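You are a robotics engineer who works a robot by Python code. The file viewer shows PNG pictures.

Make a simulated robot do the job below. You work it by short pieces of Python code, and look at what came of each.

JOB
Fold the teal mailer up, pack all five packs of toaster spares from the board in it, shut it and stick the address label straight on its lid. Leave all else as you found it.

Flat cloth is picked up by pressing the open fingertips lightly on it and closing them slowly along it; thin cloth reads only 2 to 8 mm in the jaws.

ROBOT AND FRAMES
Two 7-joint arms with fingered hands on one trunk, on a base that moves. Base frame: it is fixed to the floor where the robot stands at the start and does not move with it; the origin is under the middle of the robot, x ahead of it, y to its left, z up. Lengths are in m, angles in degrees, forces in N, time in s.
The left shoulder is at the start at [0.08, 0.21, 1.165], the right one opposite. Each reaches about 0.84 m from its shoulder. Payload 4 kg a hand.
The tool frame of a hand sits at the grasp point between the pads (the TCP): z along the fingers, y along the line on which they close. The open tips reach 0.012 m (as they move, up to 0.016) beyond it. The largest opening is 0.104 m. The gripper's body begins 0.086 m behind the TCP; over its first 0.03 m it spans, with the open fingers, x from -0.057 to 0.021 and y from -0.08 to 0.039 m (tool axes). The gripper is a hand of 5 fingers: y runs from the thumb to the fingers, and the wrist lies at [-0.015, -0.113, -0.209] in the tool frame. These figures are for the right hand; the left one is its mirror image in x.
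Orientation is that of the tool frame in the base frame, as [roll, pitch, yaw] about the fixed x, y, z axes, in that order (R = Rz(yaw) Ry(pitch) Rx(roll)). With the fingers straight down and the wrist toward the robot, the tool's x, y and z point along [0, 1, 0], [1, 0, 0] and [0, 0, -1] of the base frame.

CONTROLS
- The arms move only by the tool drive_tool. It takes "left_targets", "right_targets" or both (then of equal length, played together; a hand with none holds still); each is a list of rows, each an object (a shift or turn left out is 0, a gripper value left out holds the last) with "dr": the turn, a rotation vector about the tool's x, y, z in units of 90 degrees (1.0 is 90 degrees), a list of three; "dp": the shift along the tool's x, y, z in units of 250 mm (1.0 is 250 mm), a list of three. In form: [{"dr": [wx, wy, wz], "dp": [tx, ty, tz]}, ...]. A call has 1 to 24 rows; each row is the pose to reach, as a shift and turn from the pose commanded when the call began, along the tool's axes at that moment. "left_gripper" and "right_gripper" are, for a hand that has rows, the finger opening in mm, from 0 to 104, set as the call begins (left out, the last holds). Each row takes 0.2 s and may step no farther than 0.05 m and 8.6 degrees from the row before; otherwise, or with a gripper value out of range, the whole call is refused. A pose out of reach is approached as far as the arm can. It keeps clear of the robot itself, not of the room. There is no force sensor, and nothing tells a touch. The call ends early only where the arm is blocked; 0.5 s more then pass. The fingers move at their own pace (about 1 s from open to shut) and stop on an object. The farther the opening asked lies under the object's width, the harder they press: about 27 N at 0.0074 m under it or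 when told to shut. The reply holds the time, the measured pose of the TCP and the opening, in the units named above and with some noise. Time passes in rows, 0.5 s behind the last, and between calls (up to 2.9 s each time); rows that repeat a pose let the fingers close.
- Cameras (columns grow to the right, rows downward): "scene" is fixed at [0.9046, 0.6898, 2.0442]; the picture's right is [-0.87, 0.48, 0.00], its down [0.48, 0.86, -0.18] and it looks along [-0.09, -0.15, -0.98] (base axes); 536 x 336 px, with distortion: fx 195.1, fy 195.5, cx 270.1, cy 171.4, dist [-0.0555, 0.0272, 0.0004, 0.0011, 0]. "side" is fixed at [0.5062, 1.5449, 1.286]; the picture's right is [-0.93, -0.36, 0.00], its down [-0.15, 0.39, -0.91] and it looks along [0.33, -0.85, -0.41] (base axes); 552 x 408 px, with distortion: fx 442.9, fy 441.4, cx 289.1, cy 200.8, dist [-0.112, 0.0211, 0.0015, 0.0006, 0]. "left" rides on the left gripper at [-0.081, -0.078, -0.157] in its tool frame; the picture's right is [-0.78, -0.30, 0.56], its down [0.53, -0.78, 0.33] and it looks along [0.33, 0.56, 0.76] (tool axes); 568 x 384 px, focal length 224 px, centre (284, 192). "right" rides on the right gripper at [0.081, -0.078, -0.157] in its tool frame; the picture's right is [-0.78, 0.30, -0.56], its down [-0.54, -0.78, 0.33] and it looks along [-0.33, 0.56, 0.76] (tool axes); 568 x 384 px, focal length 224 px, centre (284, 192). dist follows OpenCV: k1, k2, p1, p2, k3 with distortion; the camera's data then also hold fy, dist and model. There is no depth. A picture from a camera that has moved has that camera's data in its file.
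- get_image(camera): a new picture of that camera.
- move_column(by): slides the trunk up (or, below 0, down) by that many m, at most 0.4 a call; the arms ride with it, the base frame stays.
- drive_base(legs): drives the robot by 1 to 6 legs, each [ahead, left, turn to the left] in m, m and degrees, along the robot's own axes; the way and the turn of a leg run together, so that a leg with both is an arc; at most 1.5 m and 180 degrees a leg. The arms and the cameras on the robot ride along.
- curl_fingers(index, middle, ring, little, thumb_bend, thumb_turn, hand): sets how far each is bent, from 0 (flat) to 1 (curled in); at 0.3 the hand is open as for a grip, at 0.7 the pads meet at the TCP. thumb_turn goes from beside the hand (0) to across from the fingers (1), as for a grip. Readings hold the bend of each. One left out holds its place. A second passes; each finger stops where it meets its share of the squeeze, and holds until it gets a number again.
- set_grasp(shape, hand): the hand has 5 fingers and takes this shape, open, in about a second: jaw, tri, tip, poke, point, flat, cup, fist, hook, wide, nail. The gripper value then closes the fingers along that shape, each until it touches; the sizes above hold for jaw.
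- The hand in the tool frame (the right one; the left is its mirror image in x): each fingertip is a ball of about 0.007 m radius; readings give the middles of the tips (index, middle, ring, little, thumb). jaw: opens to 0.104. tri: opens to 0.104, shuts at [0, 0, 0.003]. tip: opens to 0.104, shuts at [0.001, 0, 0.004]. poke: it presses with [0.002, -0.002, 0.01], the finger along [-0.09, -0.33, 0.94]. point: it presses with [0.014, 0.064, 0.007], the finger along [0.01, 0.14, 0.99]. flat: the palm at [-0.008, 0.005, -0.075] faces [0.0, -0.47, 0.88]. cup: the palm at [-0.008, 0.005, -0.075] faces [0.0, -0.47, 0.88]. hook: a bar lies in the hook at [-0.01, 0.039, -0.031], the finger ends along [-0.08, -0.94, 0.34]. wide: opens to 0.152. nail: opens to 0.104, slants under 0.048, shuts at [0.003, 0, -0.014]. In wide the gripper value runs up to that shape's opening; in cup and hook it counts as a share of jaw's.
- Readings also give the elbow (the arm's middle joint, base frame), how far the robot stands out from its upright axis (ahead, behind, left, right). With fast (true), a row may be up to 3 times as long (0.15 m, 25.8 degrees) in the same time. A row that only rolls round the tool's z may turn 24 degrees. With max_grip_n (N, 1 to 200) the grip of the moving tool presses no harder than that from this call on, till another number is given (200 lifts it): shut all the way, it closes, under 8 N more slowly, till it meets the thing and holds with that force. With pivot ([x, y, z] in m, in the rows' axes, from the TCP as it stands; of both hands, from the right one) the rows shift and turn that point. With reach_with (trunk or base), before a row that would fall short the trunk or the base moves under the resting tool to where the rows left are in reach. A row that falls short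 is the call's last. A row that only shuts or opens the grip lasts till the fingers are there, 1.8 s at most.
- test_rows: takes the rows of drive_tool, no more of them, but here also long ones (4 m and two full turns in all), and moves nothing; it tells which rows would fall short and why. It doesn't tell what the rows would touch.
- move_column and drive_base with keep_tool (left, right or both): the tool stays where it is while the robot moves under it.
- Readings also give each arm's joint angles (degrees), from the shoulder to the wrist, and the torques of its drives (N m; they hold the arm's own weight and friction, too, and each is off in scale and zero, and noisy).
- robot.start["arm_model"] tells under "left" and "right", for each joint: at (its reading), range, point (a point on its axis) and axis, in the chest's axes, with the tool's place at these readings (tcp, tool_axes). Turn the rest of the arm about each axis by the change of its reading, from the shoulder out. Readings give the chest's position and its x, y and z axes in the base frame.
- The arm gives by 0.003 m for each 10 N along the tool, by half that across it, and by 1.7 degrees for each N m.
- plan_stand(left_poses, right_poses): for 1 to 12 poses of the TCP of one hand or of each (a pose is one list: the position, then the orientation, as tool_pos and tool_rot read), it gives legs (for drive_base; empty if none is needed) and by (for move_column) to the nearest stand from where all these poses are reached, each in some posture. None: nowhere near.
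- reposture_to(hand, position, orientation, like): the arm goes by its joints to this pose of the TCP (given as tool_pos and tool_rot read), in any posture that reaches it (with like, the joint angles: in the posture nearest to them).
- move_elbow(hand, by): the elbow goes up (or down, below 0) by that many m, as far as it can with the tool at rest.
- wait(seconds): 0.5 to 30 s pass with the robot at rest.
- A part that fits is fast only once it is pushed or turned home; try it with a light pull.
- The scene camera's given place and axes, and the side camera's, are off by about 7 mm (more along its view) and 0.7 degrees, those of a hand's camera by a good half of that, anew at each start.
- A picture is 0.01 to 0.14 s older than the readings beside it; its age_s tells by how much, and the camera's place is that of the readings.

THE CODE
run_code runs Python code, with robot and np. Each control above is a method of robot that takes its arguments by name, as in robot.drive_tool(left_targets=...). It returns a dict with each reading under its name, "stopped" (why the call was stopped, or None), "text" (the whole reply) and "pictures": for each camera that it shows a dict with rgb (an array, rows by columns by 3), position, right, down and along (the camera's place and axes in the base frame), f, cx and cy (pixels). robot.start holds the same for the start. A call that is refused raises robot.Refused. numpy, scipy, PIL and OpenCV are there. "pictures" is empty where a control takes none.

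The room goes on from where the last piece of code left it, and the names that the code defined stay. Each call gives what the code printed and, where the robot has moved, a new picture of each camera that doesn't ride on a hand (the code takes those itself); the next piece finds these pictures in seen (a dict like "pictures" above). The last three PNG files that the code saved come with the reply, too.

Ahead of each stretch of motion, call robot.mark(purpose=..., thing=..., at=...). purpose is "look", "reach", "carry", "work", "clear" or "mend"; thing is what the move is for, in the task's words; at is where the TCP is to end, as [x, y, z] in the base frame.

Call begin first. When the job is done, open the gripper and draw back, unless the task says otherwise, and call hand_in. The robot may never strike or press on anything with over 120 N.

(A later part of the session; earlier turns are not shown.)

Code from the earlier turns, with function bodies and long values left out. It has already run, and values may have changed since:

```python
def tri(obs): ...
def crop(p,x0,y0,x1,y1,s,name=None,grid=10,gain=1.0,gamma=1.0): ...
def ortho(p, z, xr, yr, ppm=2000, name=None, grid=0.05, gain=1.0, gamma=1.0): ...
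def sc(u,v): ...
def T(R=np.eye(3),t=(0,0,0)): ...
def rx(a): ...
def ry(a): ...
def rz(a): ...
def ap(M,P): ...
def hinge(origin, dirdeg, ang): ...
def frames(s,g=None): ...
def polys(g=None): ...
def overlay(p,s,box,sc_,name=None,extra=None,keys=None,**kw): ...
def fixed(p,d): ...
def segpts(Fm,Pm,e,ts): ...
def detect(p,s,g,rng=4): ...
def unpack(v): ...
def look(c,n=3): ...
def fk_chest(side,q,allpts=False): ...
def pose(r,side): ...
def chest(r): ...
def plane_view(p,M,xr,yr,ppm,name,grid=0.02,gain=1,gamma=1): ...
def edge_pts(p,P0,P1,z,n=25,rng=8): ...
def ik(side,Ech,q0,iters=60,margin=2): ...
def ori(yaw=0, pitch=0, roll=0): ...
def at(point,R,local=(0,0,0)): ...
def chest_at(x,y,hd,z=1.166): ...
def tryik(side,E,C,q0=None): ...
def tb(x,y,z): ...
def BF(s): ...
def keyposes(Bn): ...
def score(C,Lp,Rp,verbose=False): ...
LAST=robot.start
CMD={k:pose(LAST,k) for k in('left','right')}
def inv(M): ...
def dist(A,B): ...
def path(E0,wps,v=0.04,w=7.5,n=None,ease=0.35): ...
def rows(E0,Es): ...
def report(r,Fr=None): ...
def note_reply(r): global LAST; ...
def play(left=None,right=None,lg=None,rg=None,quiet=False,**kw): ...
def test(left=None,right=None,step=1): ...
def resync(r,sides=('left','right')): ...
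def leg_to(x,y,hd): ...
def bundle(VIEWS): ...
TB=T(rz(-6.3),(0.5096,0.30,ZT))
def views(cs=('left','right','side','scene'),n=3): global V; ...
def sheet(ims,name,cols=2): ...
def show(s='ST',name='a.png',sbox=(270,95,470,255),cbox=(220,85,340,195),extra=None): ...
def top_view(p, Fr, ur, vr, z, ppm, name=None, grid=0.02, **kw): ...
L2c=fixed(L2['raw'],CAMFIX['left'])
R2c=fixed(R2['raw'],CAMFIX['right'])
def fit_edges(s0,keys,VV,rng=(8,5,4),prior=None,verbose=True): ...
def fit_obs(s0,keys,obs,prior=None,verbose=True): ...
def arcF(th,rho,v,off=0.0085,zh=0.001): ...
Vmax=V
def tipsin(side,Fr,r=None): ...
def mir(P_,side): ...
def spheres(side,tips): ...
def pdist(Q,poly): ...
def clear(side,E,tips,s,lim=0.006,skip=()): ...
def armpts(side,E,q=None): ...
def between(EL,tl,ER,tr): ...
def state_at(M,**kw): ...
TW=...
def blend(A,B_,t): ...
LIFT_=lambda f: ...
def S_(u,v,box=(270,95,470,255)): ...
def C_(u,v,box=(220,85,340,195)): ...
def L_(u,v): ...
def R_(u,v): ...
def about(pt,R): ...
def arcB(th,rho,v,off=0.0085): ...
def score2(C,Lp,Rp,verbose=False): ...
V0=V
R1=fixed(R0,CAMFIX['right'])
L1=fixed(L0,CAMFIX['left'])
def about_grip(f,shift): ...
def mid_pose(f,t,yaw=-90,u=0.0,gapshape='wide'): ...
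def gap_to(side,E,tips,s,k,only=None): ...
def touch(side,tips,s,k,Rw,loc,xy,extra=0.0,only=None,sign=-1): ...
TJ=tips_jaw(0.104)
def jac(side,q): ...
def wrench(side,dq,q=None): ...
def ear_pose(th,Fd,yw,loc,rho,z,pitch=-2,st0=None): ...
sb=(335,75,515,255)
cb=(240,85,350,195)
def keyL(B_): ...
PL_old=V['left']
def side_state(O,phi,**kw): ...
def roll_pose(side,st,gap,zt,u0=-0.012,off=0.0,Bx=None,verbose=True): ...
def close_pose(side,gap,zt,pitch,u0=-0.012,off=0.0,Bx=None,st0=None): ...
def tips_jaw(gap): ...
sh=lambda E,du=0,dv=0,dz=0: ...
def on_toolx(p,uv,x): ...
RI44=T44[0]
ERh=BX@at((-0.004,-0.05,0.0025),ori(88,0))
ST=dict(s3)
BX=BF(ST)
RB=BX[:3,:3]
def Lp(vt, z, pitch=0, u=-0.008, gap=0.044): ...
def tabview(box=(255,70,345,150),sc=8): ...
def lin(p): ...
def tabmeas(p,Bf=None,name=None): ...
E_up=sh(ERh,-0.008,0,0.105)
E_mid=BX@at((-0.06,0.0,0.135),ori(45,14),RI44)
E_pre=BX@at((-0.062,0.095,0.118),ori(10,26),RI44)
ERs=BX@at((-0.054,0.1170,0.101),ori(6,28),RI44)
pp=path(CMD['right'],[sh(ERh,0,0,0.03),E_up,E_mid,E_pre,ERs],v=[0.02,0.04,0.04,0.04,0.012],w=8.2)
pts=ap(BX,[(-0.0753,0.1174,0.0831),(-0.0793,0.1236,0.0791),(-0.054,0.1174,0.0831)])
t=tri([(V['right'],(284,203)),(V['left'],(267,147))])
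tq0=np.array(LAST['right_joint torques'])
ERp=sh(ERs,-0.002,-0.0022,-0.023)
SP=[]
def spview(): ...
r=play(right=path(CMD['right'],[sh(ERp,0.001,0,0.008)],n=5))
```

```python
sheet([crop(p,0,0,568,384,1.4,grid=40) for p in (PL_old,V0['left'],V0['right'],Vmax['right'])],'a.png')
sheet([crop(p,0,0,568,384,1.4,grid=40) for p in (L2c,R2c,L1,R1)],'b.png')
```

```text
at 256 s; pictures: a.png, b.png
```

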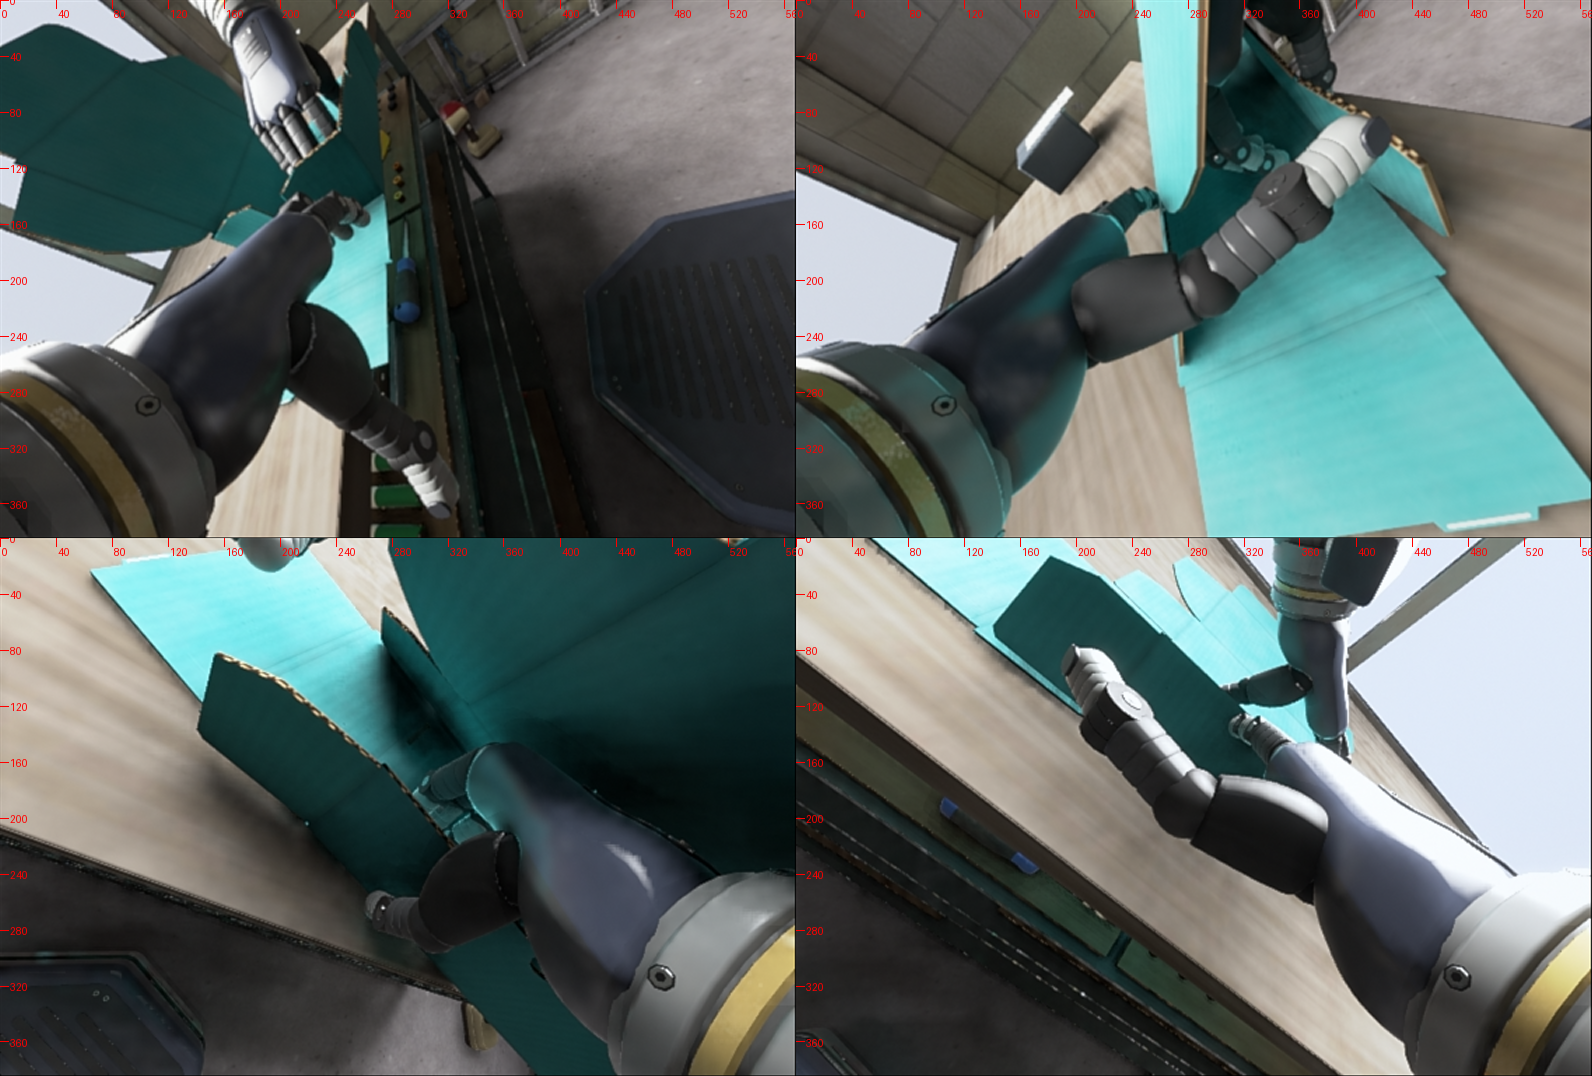

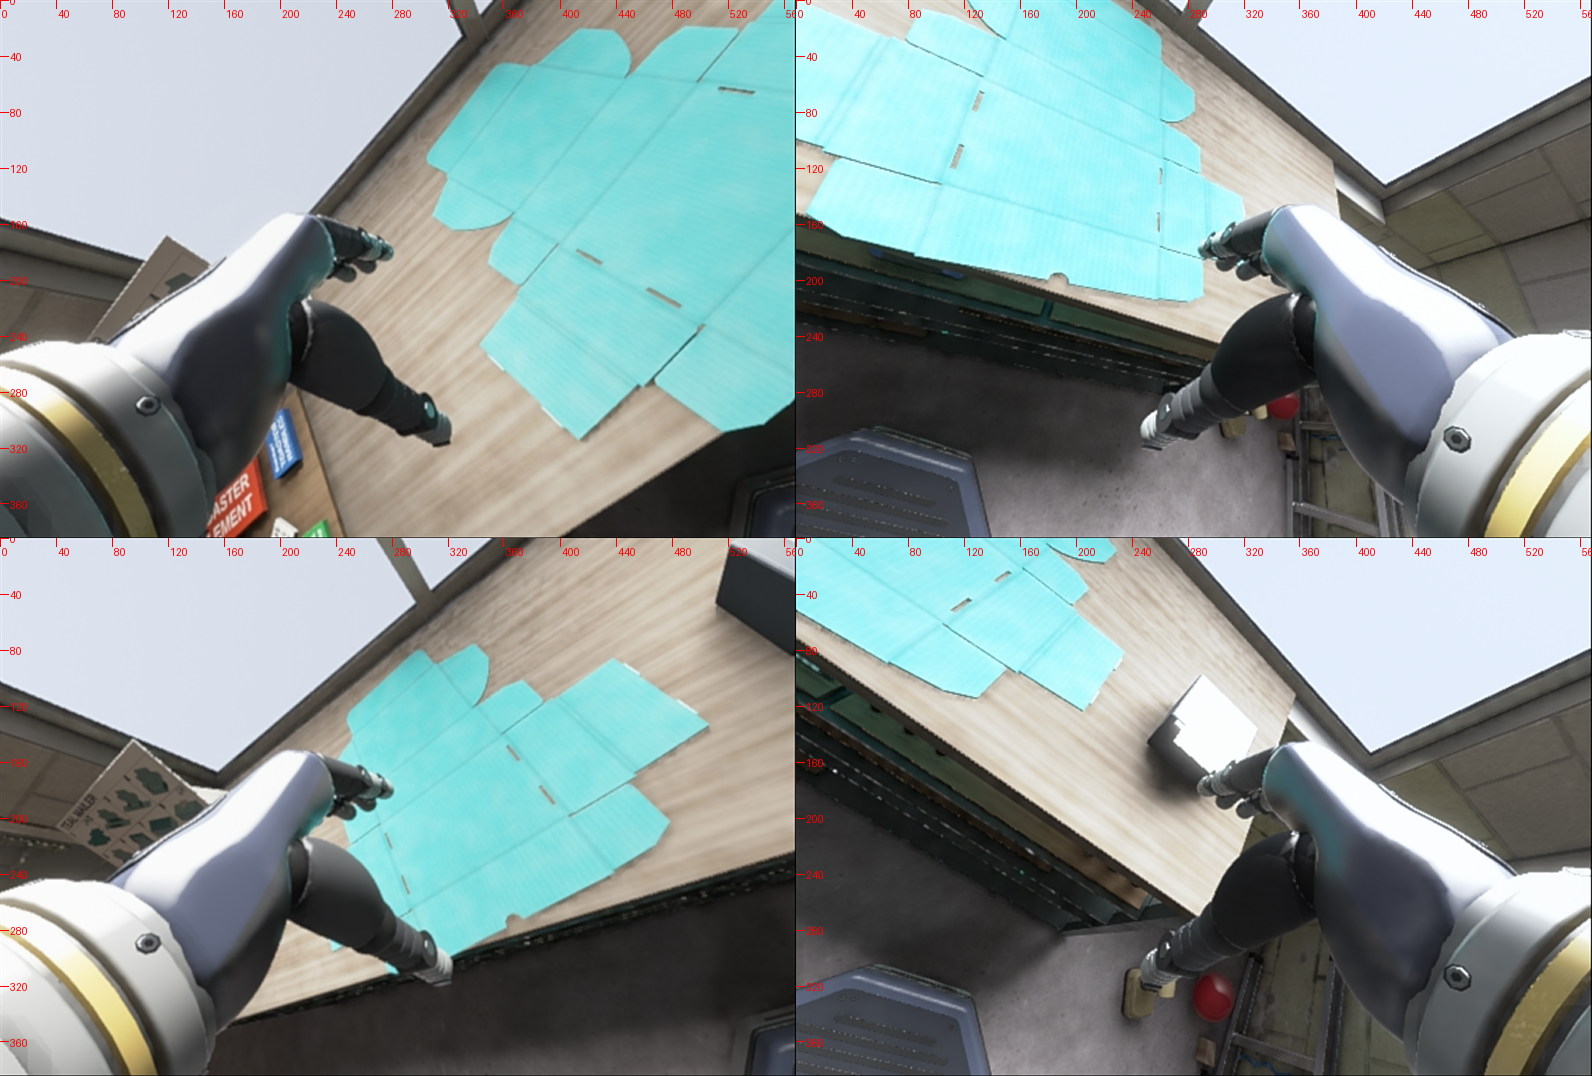

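```python
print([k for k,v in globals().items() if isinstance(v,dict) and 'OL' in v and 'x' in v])
I1=crop(V0['left'],440,350,550,384,13,grid=10)
# flat blank, front-right ear from L1
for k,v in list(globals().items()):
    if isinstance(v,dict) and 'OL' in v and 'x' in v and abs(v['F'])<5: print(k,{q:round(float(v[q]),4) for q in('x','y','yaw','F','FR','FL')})
I1.save('a.png')
```

```text
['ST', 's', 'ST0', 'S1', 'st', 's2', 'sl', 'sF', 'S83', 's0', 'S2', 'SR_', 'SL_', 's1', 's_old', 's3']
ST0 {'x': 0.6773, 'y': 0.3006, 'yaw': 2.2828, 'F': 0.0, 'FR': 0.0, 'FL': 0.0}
at 256 s; pictures: a.png
```

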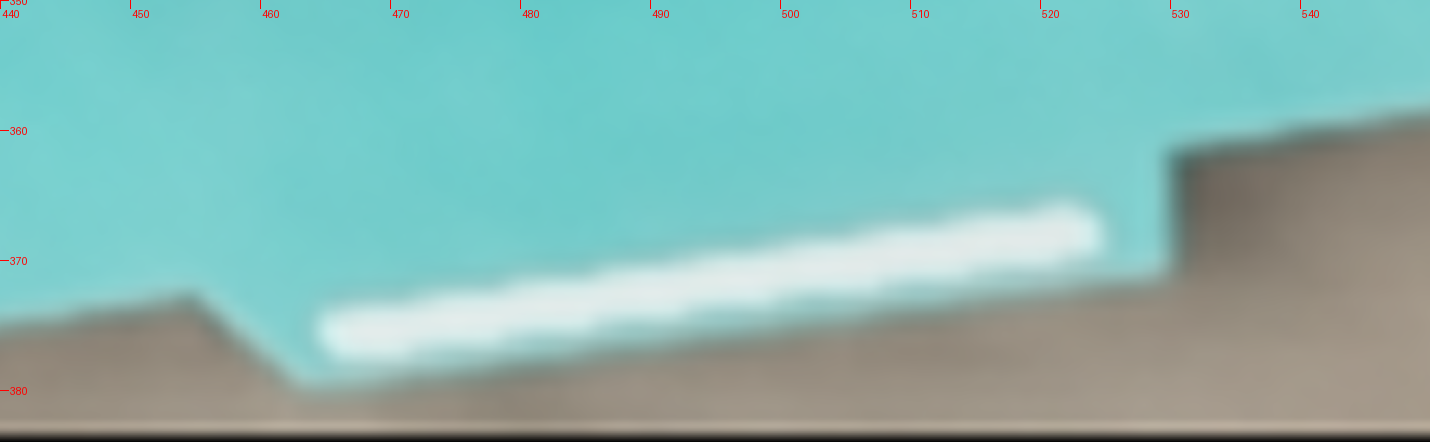

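```python
ERp2=sh(ERp,0.001,0.001,-0.001)
robot.mark(purpose='work',thing='spine of the left wall',at=ERp2[:3,3].tolist())
r=play(right=path(CMD['right'],[ERp2],n=4))
print(tipsin('right',BX).round(4)); print(tipsin('left',BX).round(4),r['left_bend'])
print(RB.T@wrench('right',np.array(r['right_joint torques'])-tq0)[0][:3])
spview()
```

```text
reply: ["right joints allow a turn about the tool's z of: [0.0, -290.0]"]
left pos [-0.0084  0.1398  0.0242] lag mm [-0.4  1.1 -0.8] deg 0.2 gap 0.0105 q [-8, 18, -17, 76, 29, -70, -48] tq [-1.17, 8.61, 1.12, 6.26, 1.11, 0.72, -0.09]
right pos [-0.0818  0.105   0.0764] lag mm [-0.2 -1.9  9.9] deg 1.6 gap 0.0444 q [22, -30, -19, 106, 55, -32, -73] tq [-1.17, -3.7, 0.31, -0.81, -1.11, -0.83, -0.06]
t 257.1 stopped None
[[-0.0547  0.1141  0.0886]
 [-0.0539  0.0965  0.0876]
 [-0.0533  0.0809  0.0909]
 [-0.0554  0.0648  0.103 ]
 [-0.1061  0.1025  0.0593]]
[[-0.0155  0.1061  0.0177]
 [ 0.0025  0.106   0.0181]
 [ 0.02    0.1048  0.0203]
 [ 0.0332  0.1017  0.0333]
 [-0.0119  0.1287  0.0291]] [0.49, 0.49, 0.49, 0.49, 0.8, 1.0]
[-8.5246  2.4605 20.8413]
at 257 s; pictures: scene, side, a.png
```

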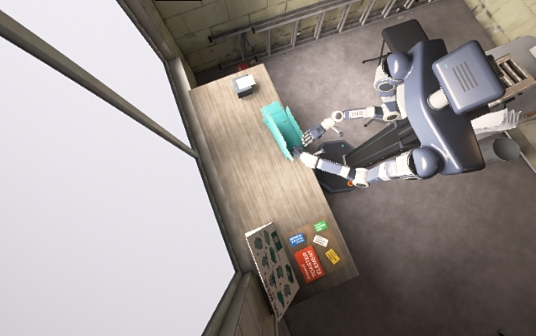

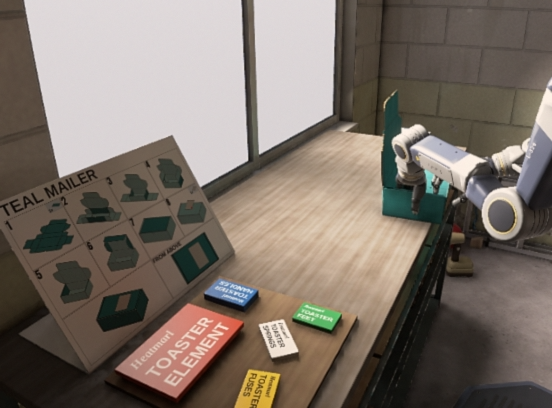

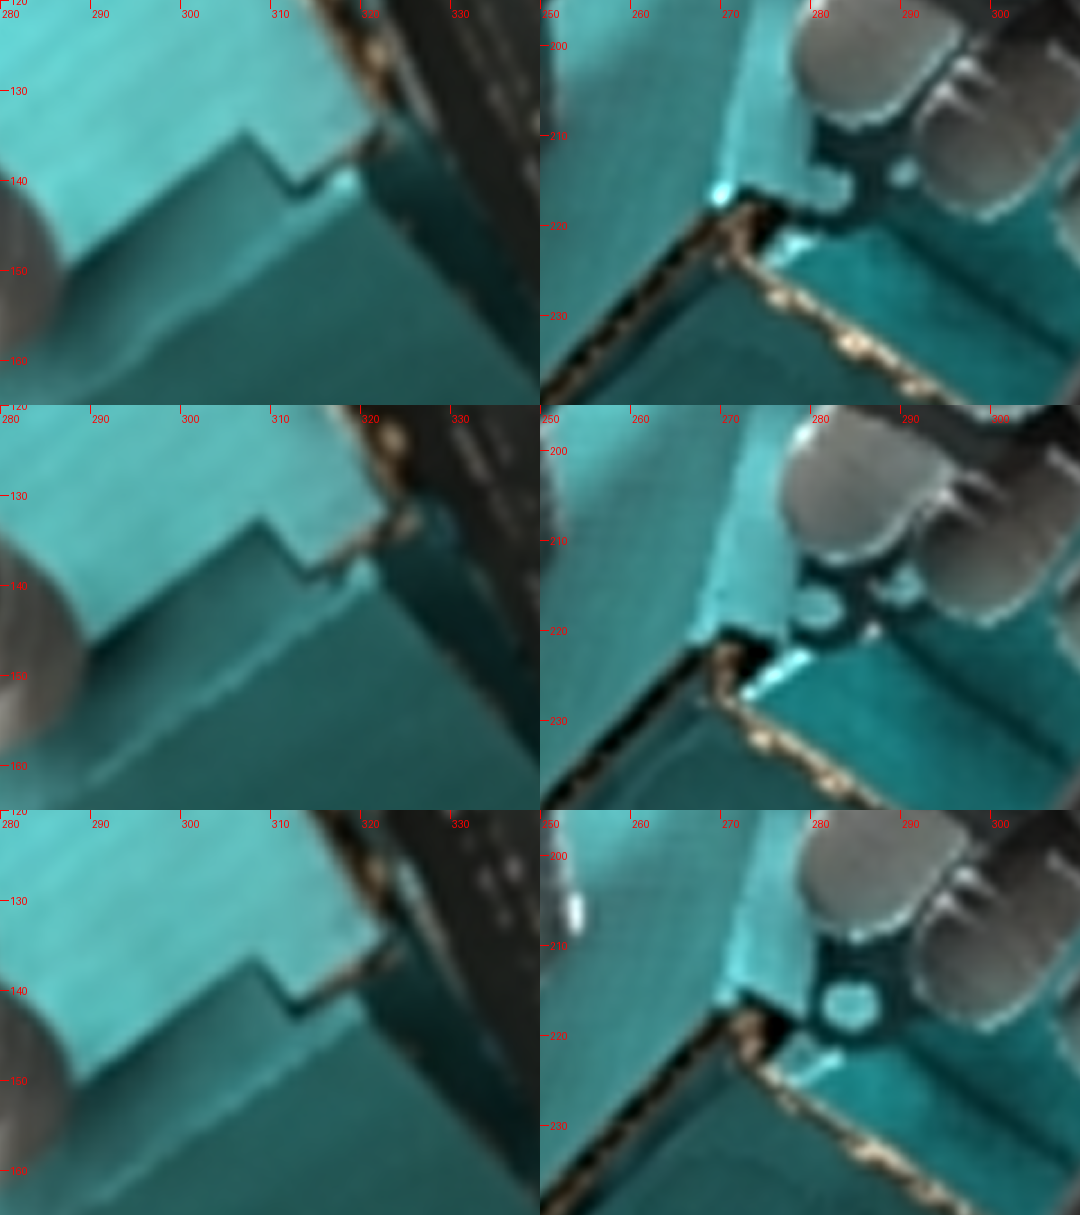

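```python
def corner(p,uv):
    return uv
for (a,b),c in zip([SP[0],SP[1],SP[2],SP[3]],[((307,135),(280,217),(319.5,141),(269.5,217)),((307,134.4),(280,218),(319.5,140.3),(269.3,217.3)),((308.8,132.3),(277.5,221),(321,138),(267.2,220.8)),((308,136.2),(279.7,218.8),(319.5,141.2),(270.2,216.8))]):
    i=ap(inv(BX),tri([(a,c[0]),(b,c[1])])[0])[0]; o=ap(inv(BX),tri([(a,c[2]),(b,c[3])])[0])[0]
    d=i-o; print(i.round(4),o.round(4),d.round(4))
sheet([crop(q[0],298,124,330,150,22,gain=1.5,grid=5) for q in SP],'a.png')
```

```text
[-0.0746  0.1146  0.0839] [-0.0788  0.1223  0.081 ] [ 0.0042 -0.0076  0.0029]
[-0.0735  0.1133  0.0824] [-0.0779  0.1216  0.0802] [ 0.0044 -0.0083  0.0023]
[-0.0758  0.1144  0.0833] [-0.0799  0.1221  0.0808] [ 0.0042 -0.0076  0.0025]
[-0.0747  0.1138  0.0804] [-0.0791  0.1222  0.0797] [ 0.0044 -0.0084  0.0007]
at 257 s; pictures: a.png
```

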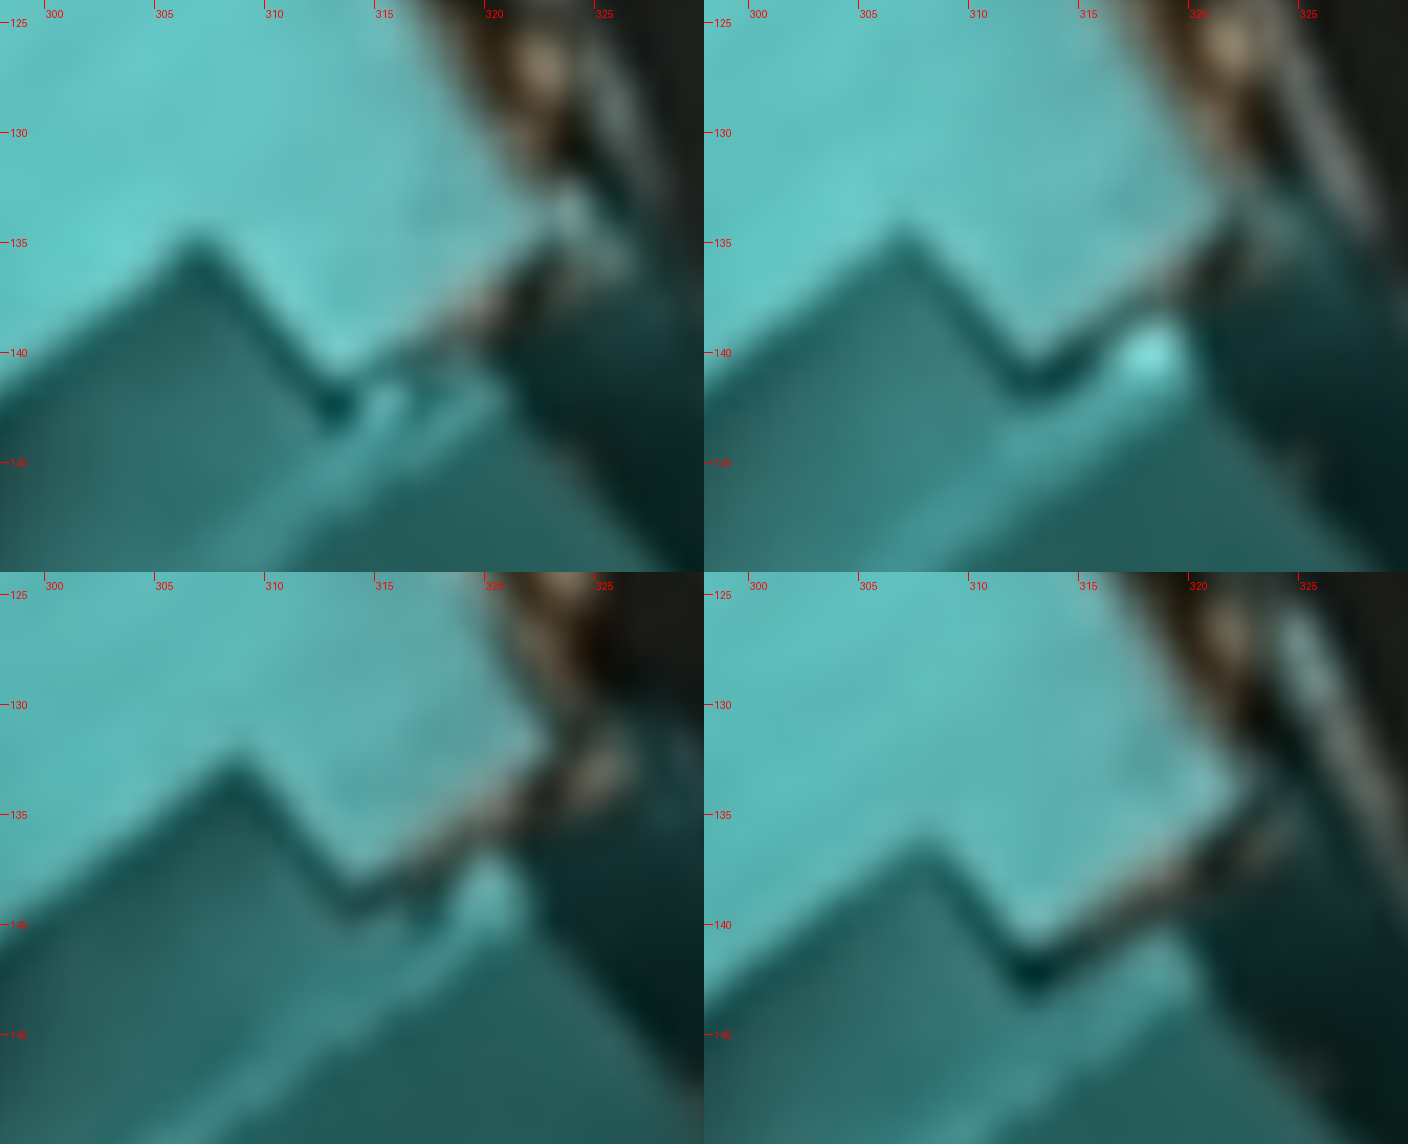

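```python
robot.mark(purpose='clear',thing='left inner wall of the mailer',at=CMD['left'][:3,3].tolist())
r=play(left=[sh(CMD['left'],0,-0.003,0),sh(CMD['left'],0,-0.008,0.002)],lg=66,max_grip_n=200,quiet=True)
spview()
ER4=sh(ERp2,-0.008,-0.015,0.035)
robot.mark(purpose='clear',thing='spine of the left wall',at=ER4[:3,3].tolist())
r=play(right=path(CMD['right'],[sh(ERp2,0,0,0.014),ER4],v=[0.005,0.015]))
print(tipsin('left',BX).round(4),r['left_bend'])
views(n=6)
sheet([crop(V['left'],240,70,360,190,6.5,gain=1.4),crop(V['right'],200,150,320,270,6.5,gain=1.8)],'b.png')
```

```text
reply: ["left joints allow a turn about the tool's z of: [90.0, -100.0]"]
reply: ["right joints allow a turn about the tool's z of: [0.0, -290.0]"]
left pos [-0.0077  0.1312  0.0273] lag mm [0.3 0.5 0.3] deg 0.2 gap 0.0665 q [-8, 19, -17, 75, 29, -70, -47] tq [-0.51, 8.53, 1.74, 5.42, 0.53, 0.52, -0.17]
right pos [-0.091   0.0926  0.1019] lag mm [-1.5  0.6  0.4] deg 0.3 gap 0.0435 q [24, -30, -17, 113, 48, -39, -67] tq [-0.17, -0.01, -0.57, 8.38, 0.7, 0.57, 0.22]
t 259.8 stopped None
[[-0.0144  0.0911  0.0203]
 [ 0.0021  0.0925  0.0205]
 [ 0.0211  0.09    0.0242]
 [ 0.0345  0.0886  0.037 ]
 [-0.0077  0.1721  0.0276]] [0.44, 0.44, 0.45, 0.45, 0.45, 0.99]
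at 260 s; pictures: scene, side, a.png, b.png
```

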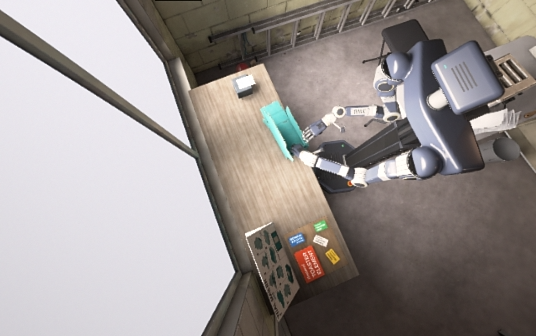

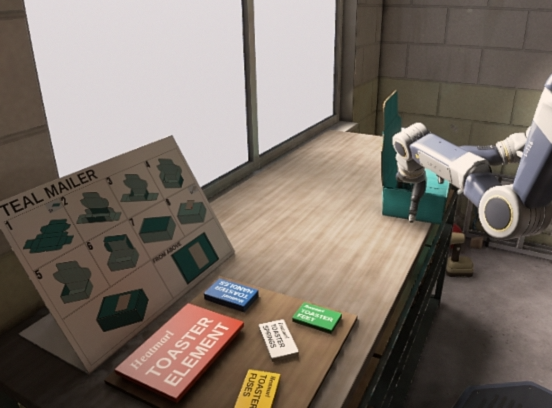

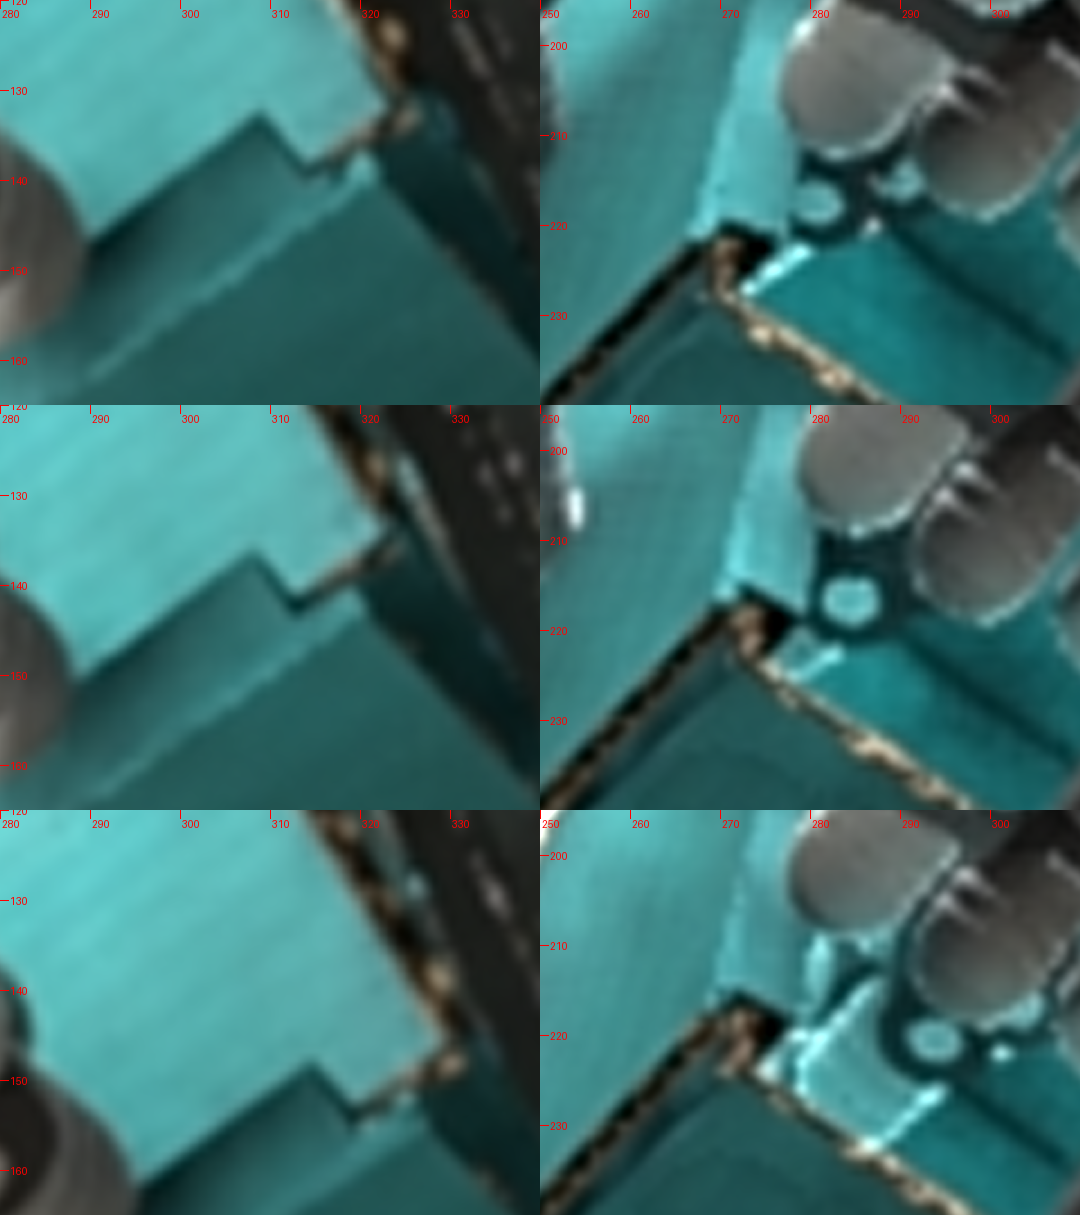

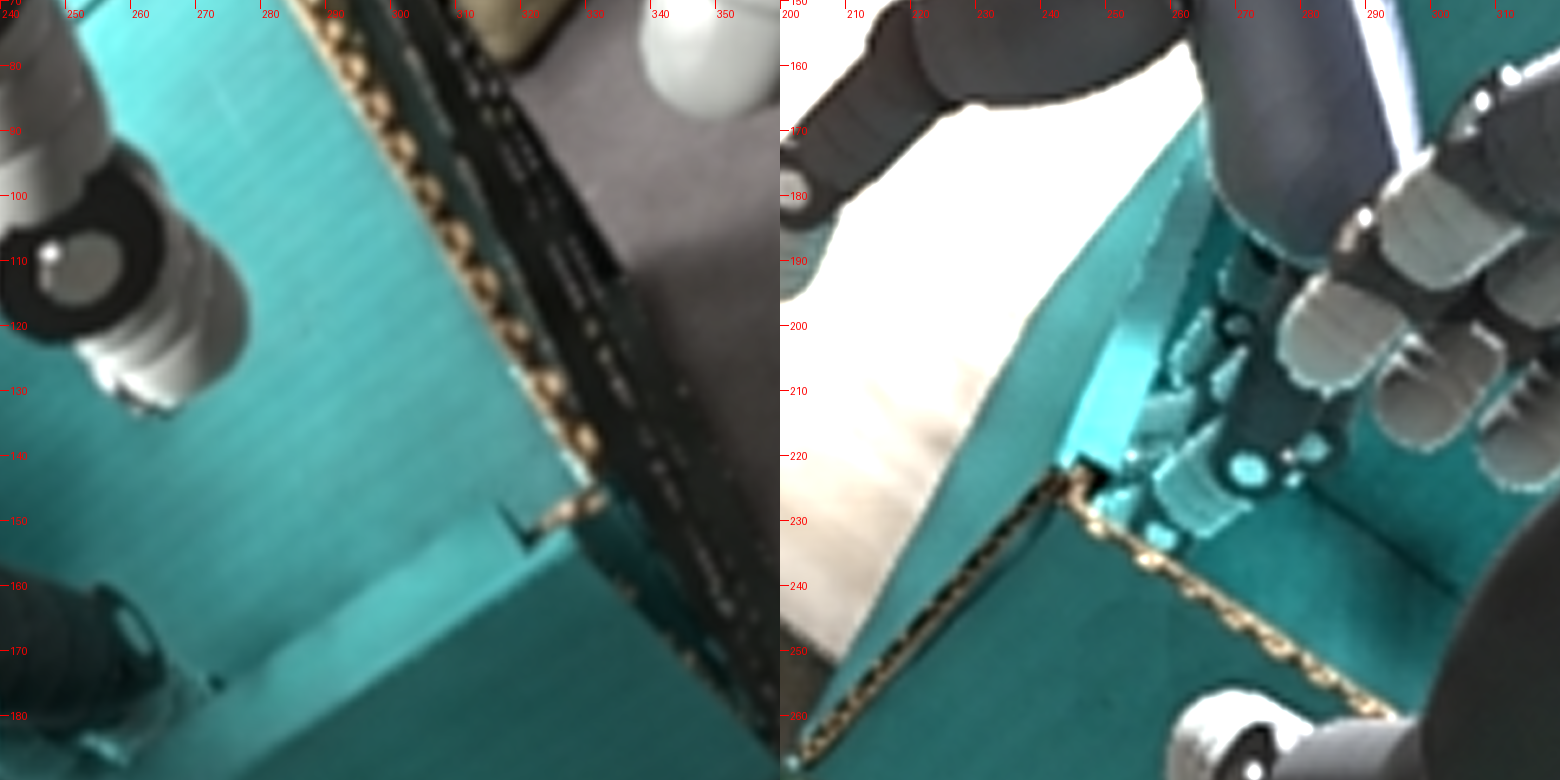

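```python
print(TW,TJ,sep='\n')
s4=dict(ST,SL=88,IL=92,OL=90)
s4=fit_edges(s4,['x','y','yaw','F','B','FR','BR'],[V['left'],V['right'],V['side'],V['scene']],rng=(8,5,4))
print(ap(inv(TB),BF(s4)[:3,3]))
show(s4,'b.png',sb,cb)
```

```text
[[ 0.0057  0.081  -0.0136]
 [-0.011   0.082  -0.0133]
 [-0.028   0.0816 -0.0145]
 [-0.045   0.073  -0.033 ]
 [ 0.0016 -0.083  -0.0143]]
[[ 0.006  0.059  0.003]
 [-0.011  0.059  0.004]
 [-0.028  0.06   0.   ]
 [-0.043  0.057 -0.019]
 [ 0.    -0.06   0.002]]
[17, 3, 2, 30] x 0.5764(0.0008) y 0.3488(0.001) yaw 0.5013(0.2) F 88.69(2) B 86.89(0.3) FR -13.22(6) BR -11.84(0.5)
[[0.061  0.0558 0.    ]]
at 260 s; pictures: b.png
```

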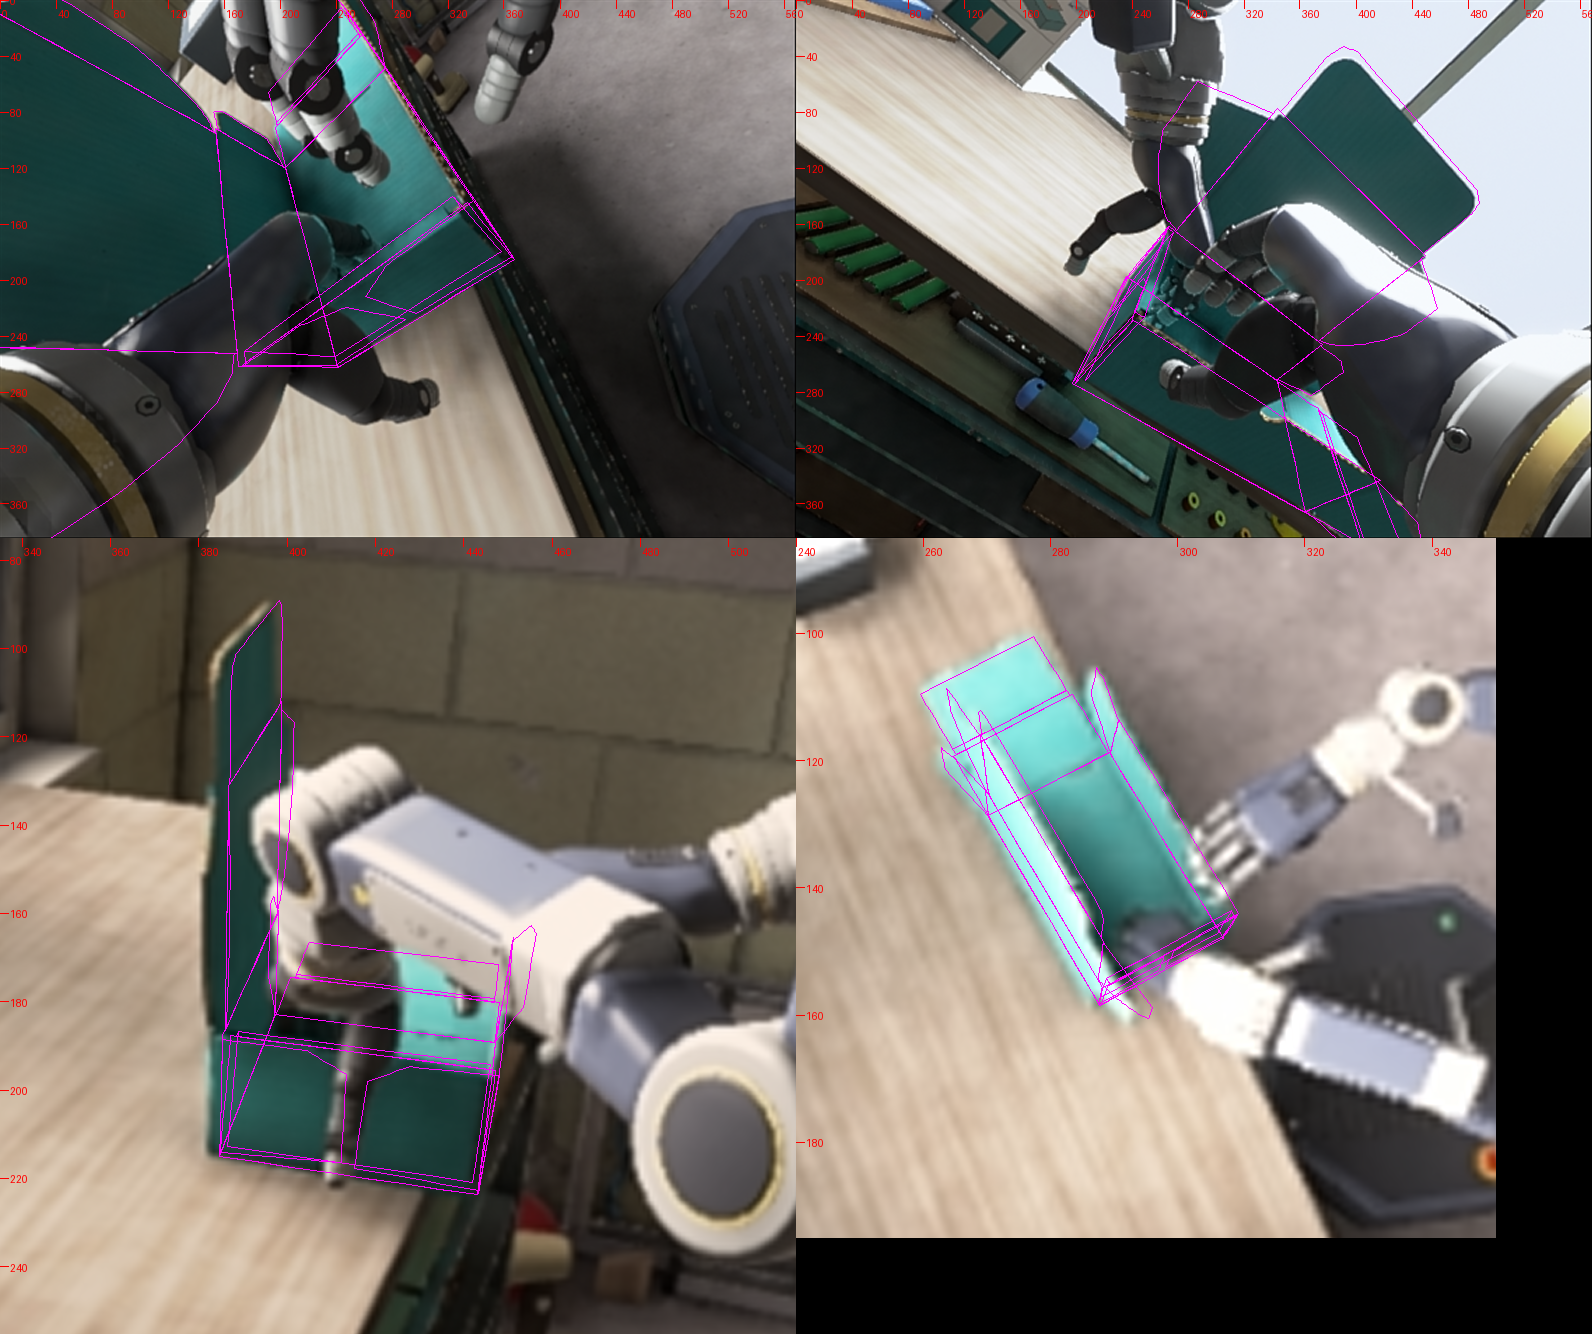

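```python
ST.update(SL=90,IL=90,OL=90,F=86.5,B=87.2,FL=90,BL=90,FR=-9,BR=-11.5)
Z0=dict(ST,x=0,y=0,z=0,yaw=0)   # the box in its own frame
def mind(side,E,tips,s,skip=(),skipf=()):
    C,Rr,N=spheres(side,tips); W=ap(E,C); Fm=frames(s); Pm=polys(); best=(9,'')
    for k in Pm:
        if k in skip: continue
        d=pdist(ap(inv(Fm[k]),W),Pm[k])-Rr-0.0012; i=d.argmin()
        if d[i]<best[0]: best=(d[i],k+'/'+N[i])
    return best
def rear(k,th,yw,pitch,roll,fi,rho,z,tips=TW,st0=None,verbose=True):
    st=dict(st0 or Z0,**{k:th}); Wd=st['F' if k[0]=='F' else 'B']
    h=(z-rho*np.sin(np.radians(th))*np.cos(np.radians(Wd))); sg=-1 if k=='FR' else 1
    E,n,c=touch('right',tips,st,k,ori(yw,pitch,roll),tips[fi],(rho,sg*h))
    C,Rr,N=spheres('right',tips); d=pdist(ap(inv(frames(st)[k])@E,C),polys()[k])-Rr-0.0012
    q=ap(inv(frames(st)[k])@E,C); hi=np.abs(q[:,1])>0.045; j=np.where(hi,d,9).argmin()
    m=mind('right',E,tips,st,skip=(k,))
    if verbose: print('%s %4d yaw %4d p %3d r %3d'%(k,th,yw,pitch,roll),n,np.abs(c[:2]).round(3),'high %s %d'%(N[j],d[j]*1000),'| %s %d'%(m[1],m[0]*1000),'idx',ap(E,tips[0])[0].round(3),'ring',ap(E,tips[2])[0].round(3),'th',ap(E,tips[4])[0].round(3))
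    return E,n,c,d[j],m
for th,yw,p,ro,fi in [(-11,102,0,0,0),(-11,110,0,0,0),(-11,102,10,0,0),(-11,102,10,-12,0),(-11,102,10,12,0),(20,102,5,0,0),(45,100,5,0,0),(70,95,0,0,0),(90,85,0,0,1),(110,78,0,0,2),(130,68,0,0,2),(150,60,0,0,2),(170,54,0,0,2)]:
    rear('BR',th,yw,p,ro,fi,0.06,0.028)
for th,yw,p,ro,fi in [(-9,10,0,0,2),(15,28,0,0,2),(45,57,0,0,2),(70,80,0,0,2),(90,95,0,0,1),(110,100,0,0,0),(130,103,0,0,0),(150,106,0,0,0),(170,110,0,0,0)]:
    rear('FR',th,yw,p,ro,fi,0.06,0.018,st0=dict(Z0,BR=86))
```

```text
BR  -11 yaw  102 p   0 r   0 index2 [0.075 0.06 ] high index2 0 | OR/indexT 27 idx [ 0.1   -0.177  0.027] ring [ 0.133 -0.169  0.028] th [ 0.138 -0.336  0.028]
BR  -11 yaw  110 p   0 r   0 index2 [0.071 0.053] high index2 0 | OR/indexT 26 idx [ 0.098 -0.177  0.028] ring [ 0.13  -0.165  0.028] th [ 0.158 -0.33   0.028]
BR  -11 yaw  102 p  10 r   0 index2 [0.075 0.05 ] high index2 0 | OR/indexT 27 idx [ 0.099 -0.177  0.027] ring [ 0.132 -0.17   0.028] th [ 0.137 -0.334 -0.   ]
BR  -11 yaw  102 p  10 r -12 index2 [0.075 0.049] high index2 0 | OR/indexT 30 idx [ 0.104 -0.176  0.027] ring [ 0.136 -0.169  0.035] th [ 0.147 -0.332  0.001]
BR  -11 yaw  102 p  10 r  12 indexT [0.06  0.029] high index2 2 | OR/indexT 26 idx [ 0.098 -0.177  0.028] ring [ 0.13  -0.17   0.022] th [ 0.13  -0.336 -0.   ]
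BR   20 yaw  102 p   5 r   0 indexT [0.06  0.027] high index2 4 | OR/indexT 18 idx [ 0.065 -0.179  0.028] ring [ 0.098 -0.172  0.029] th [ 0.103 -0.338  0.014]
BR   45 yaw  100 p   5 r   0 indexT [0.06  0.026] high index2 9 | OR/middleT 18 idx [ 0.041 -0.168  0.028] ring [ 0.074 -0.162  0.029] th [ 0.074 -0.329  0.014]
BR   70 yaw   95 p   0 r   0 indexT [0.06  0.025] high middle2 8 | OR/middleT 18 idx [ 0.024 -0.149  0.028] ring [ 0.058 -0.145  0.029] th [ 0.043 -0.312  0.029]
BR   90 yaw   85 p   0 r   0 middleT [0.06  0.025] high middle2 5 | OR/middleT 19 idx [ 0.001 -0.128  0.028] ring [ 0.035 -0.13   0.029] th [-0.009 -0.292  0.029]
BR  110 yaw   78 p   0 r   0 ringT [0.06  0.025] high middle2 8 | base/middleT 18 idx [-0.015 -0.101  0.027] ring [ 0.019 -0.107  0.028] th [-0.045 -0.262  0.028]
BR  130 yaw   68 p   0 r   0 ringT [0.06  0.026] high little2 8 | base/middleT 18 idx [-0.005 -0.076  0.027] ring [ 0.026 -0.088  0.028] th [-0.063 -0.229  0.028]
BR  150 yaw   60 p   0 r   0 littleT [0.041 0.046] high littleT 0 | FR/thumbT 14 idx [ 0.011 -0.056  0.027] ring [ 0.04  -0.072  0.028] th [-0.068 -0.2    0.028]
BR  170 yaw   54 p   0 r   0 littleT [0.042 0.046] high littleT 0 | B/littleT 6 idx [ 0.027 -0.044  0.028] ring [ 0.054 -0.063  0.029] th [-0.066 -0.179  0.028]
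FR   -9 yaw   10 p   0 r   0 ringT [0.06  0.019] high middle2 9 | OR/ringT 17 idx [-0.102 -0.145  0.017] ring [-0.095 -0.178  0.017] th [-0.263 -0.177  0.017]
FR   15 yaw   28 p   0 r   0 ringT [0.06  0.017] high middle1 8 | OR/middleT 7 idx [-0.087 -0.151  0.017] ring [-0.07  -0.18   0.017] th [-0.229 -0.231  0.017]
FR   45 yaw   57 p   0 r   0 ringT [0.06  0.015] high middle2 9 | OR/middleT 7 idx [-0.07  -0.151  0.017] ring [-0.041 -0.168  0.018] th [-0.156 -0.29   0.017]
FR   70 yaw   80 p   0 r   0 ringT [0.06  0.015] high middle2 9 | OR/middleT 7 idx [-0.057 -0.143  0.017] ring [-0.024 -0.149  0.018] th [-0.082 -0.305  0.018]
FR   90 yaw   95 p   0 r   0 middleT [0.06  0.014] high middle2 7 | BR/ringT -2 idx [-0.034 -0.131  0.018] ring [-0.001 -0.127  0.019] th [-0.016 -0.294  0.019]
FR  110 yaw  100 p   0 r   0 indexT [0.06  0.015] high middle2 10 | BR/little2 -7 idx [-0.018 -0.107  0.018] ring [ 0.015 -0.101  0.019] th [ 0.014 -0.268  0.019]
FR  130 yaw  103 p   0 r   0 indexT [0.06  0.015] high index2 14 | BR/little1 -5 idx [-0.026 -0.088  0.018] ring [ 0.007 -0.08   0.019] th [ 0.015 -0.247  0.019]
FR  150 yaw  106 p   0 r   0 indexT [0.06  0.016] high index2 11 | BR/palm 0 idx [-0.04  -0.072  0.018] ring [-0.008 -0.062  0.019] th [ 0.009 -0.229  0.019]
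FR  170 yaw  110 p   0 r   0 indexT [0.06  0.017] high index2 8 | base/middleT 9 idx [-0.059 -0.062  0.018] ring [-0.027 -0.05   0.019] th [ 0.001 -0.215  0.019]
at 260 s; pictures: none, as the robot has not moved
```

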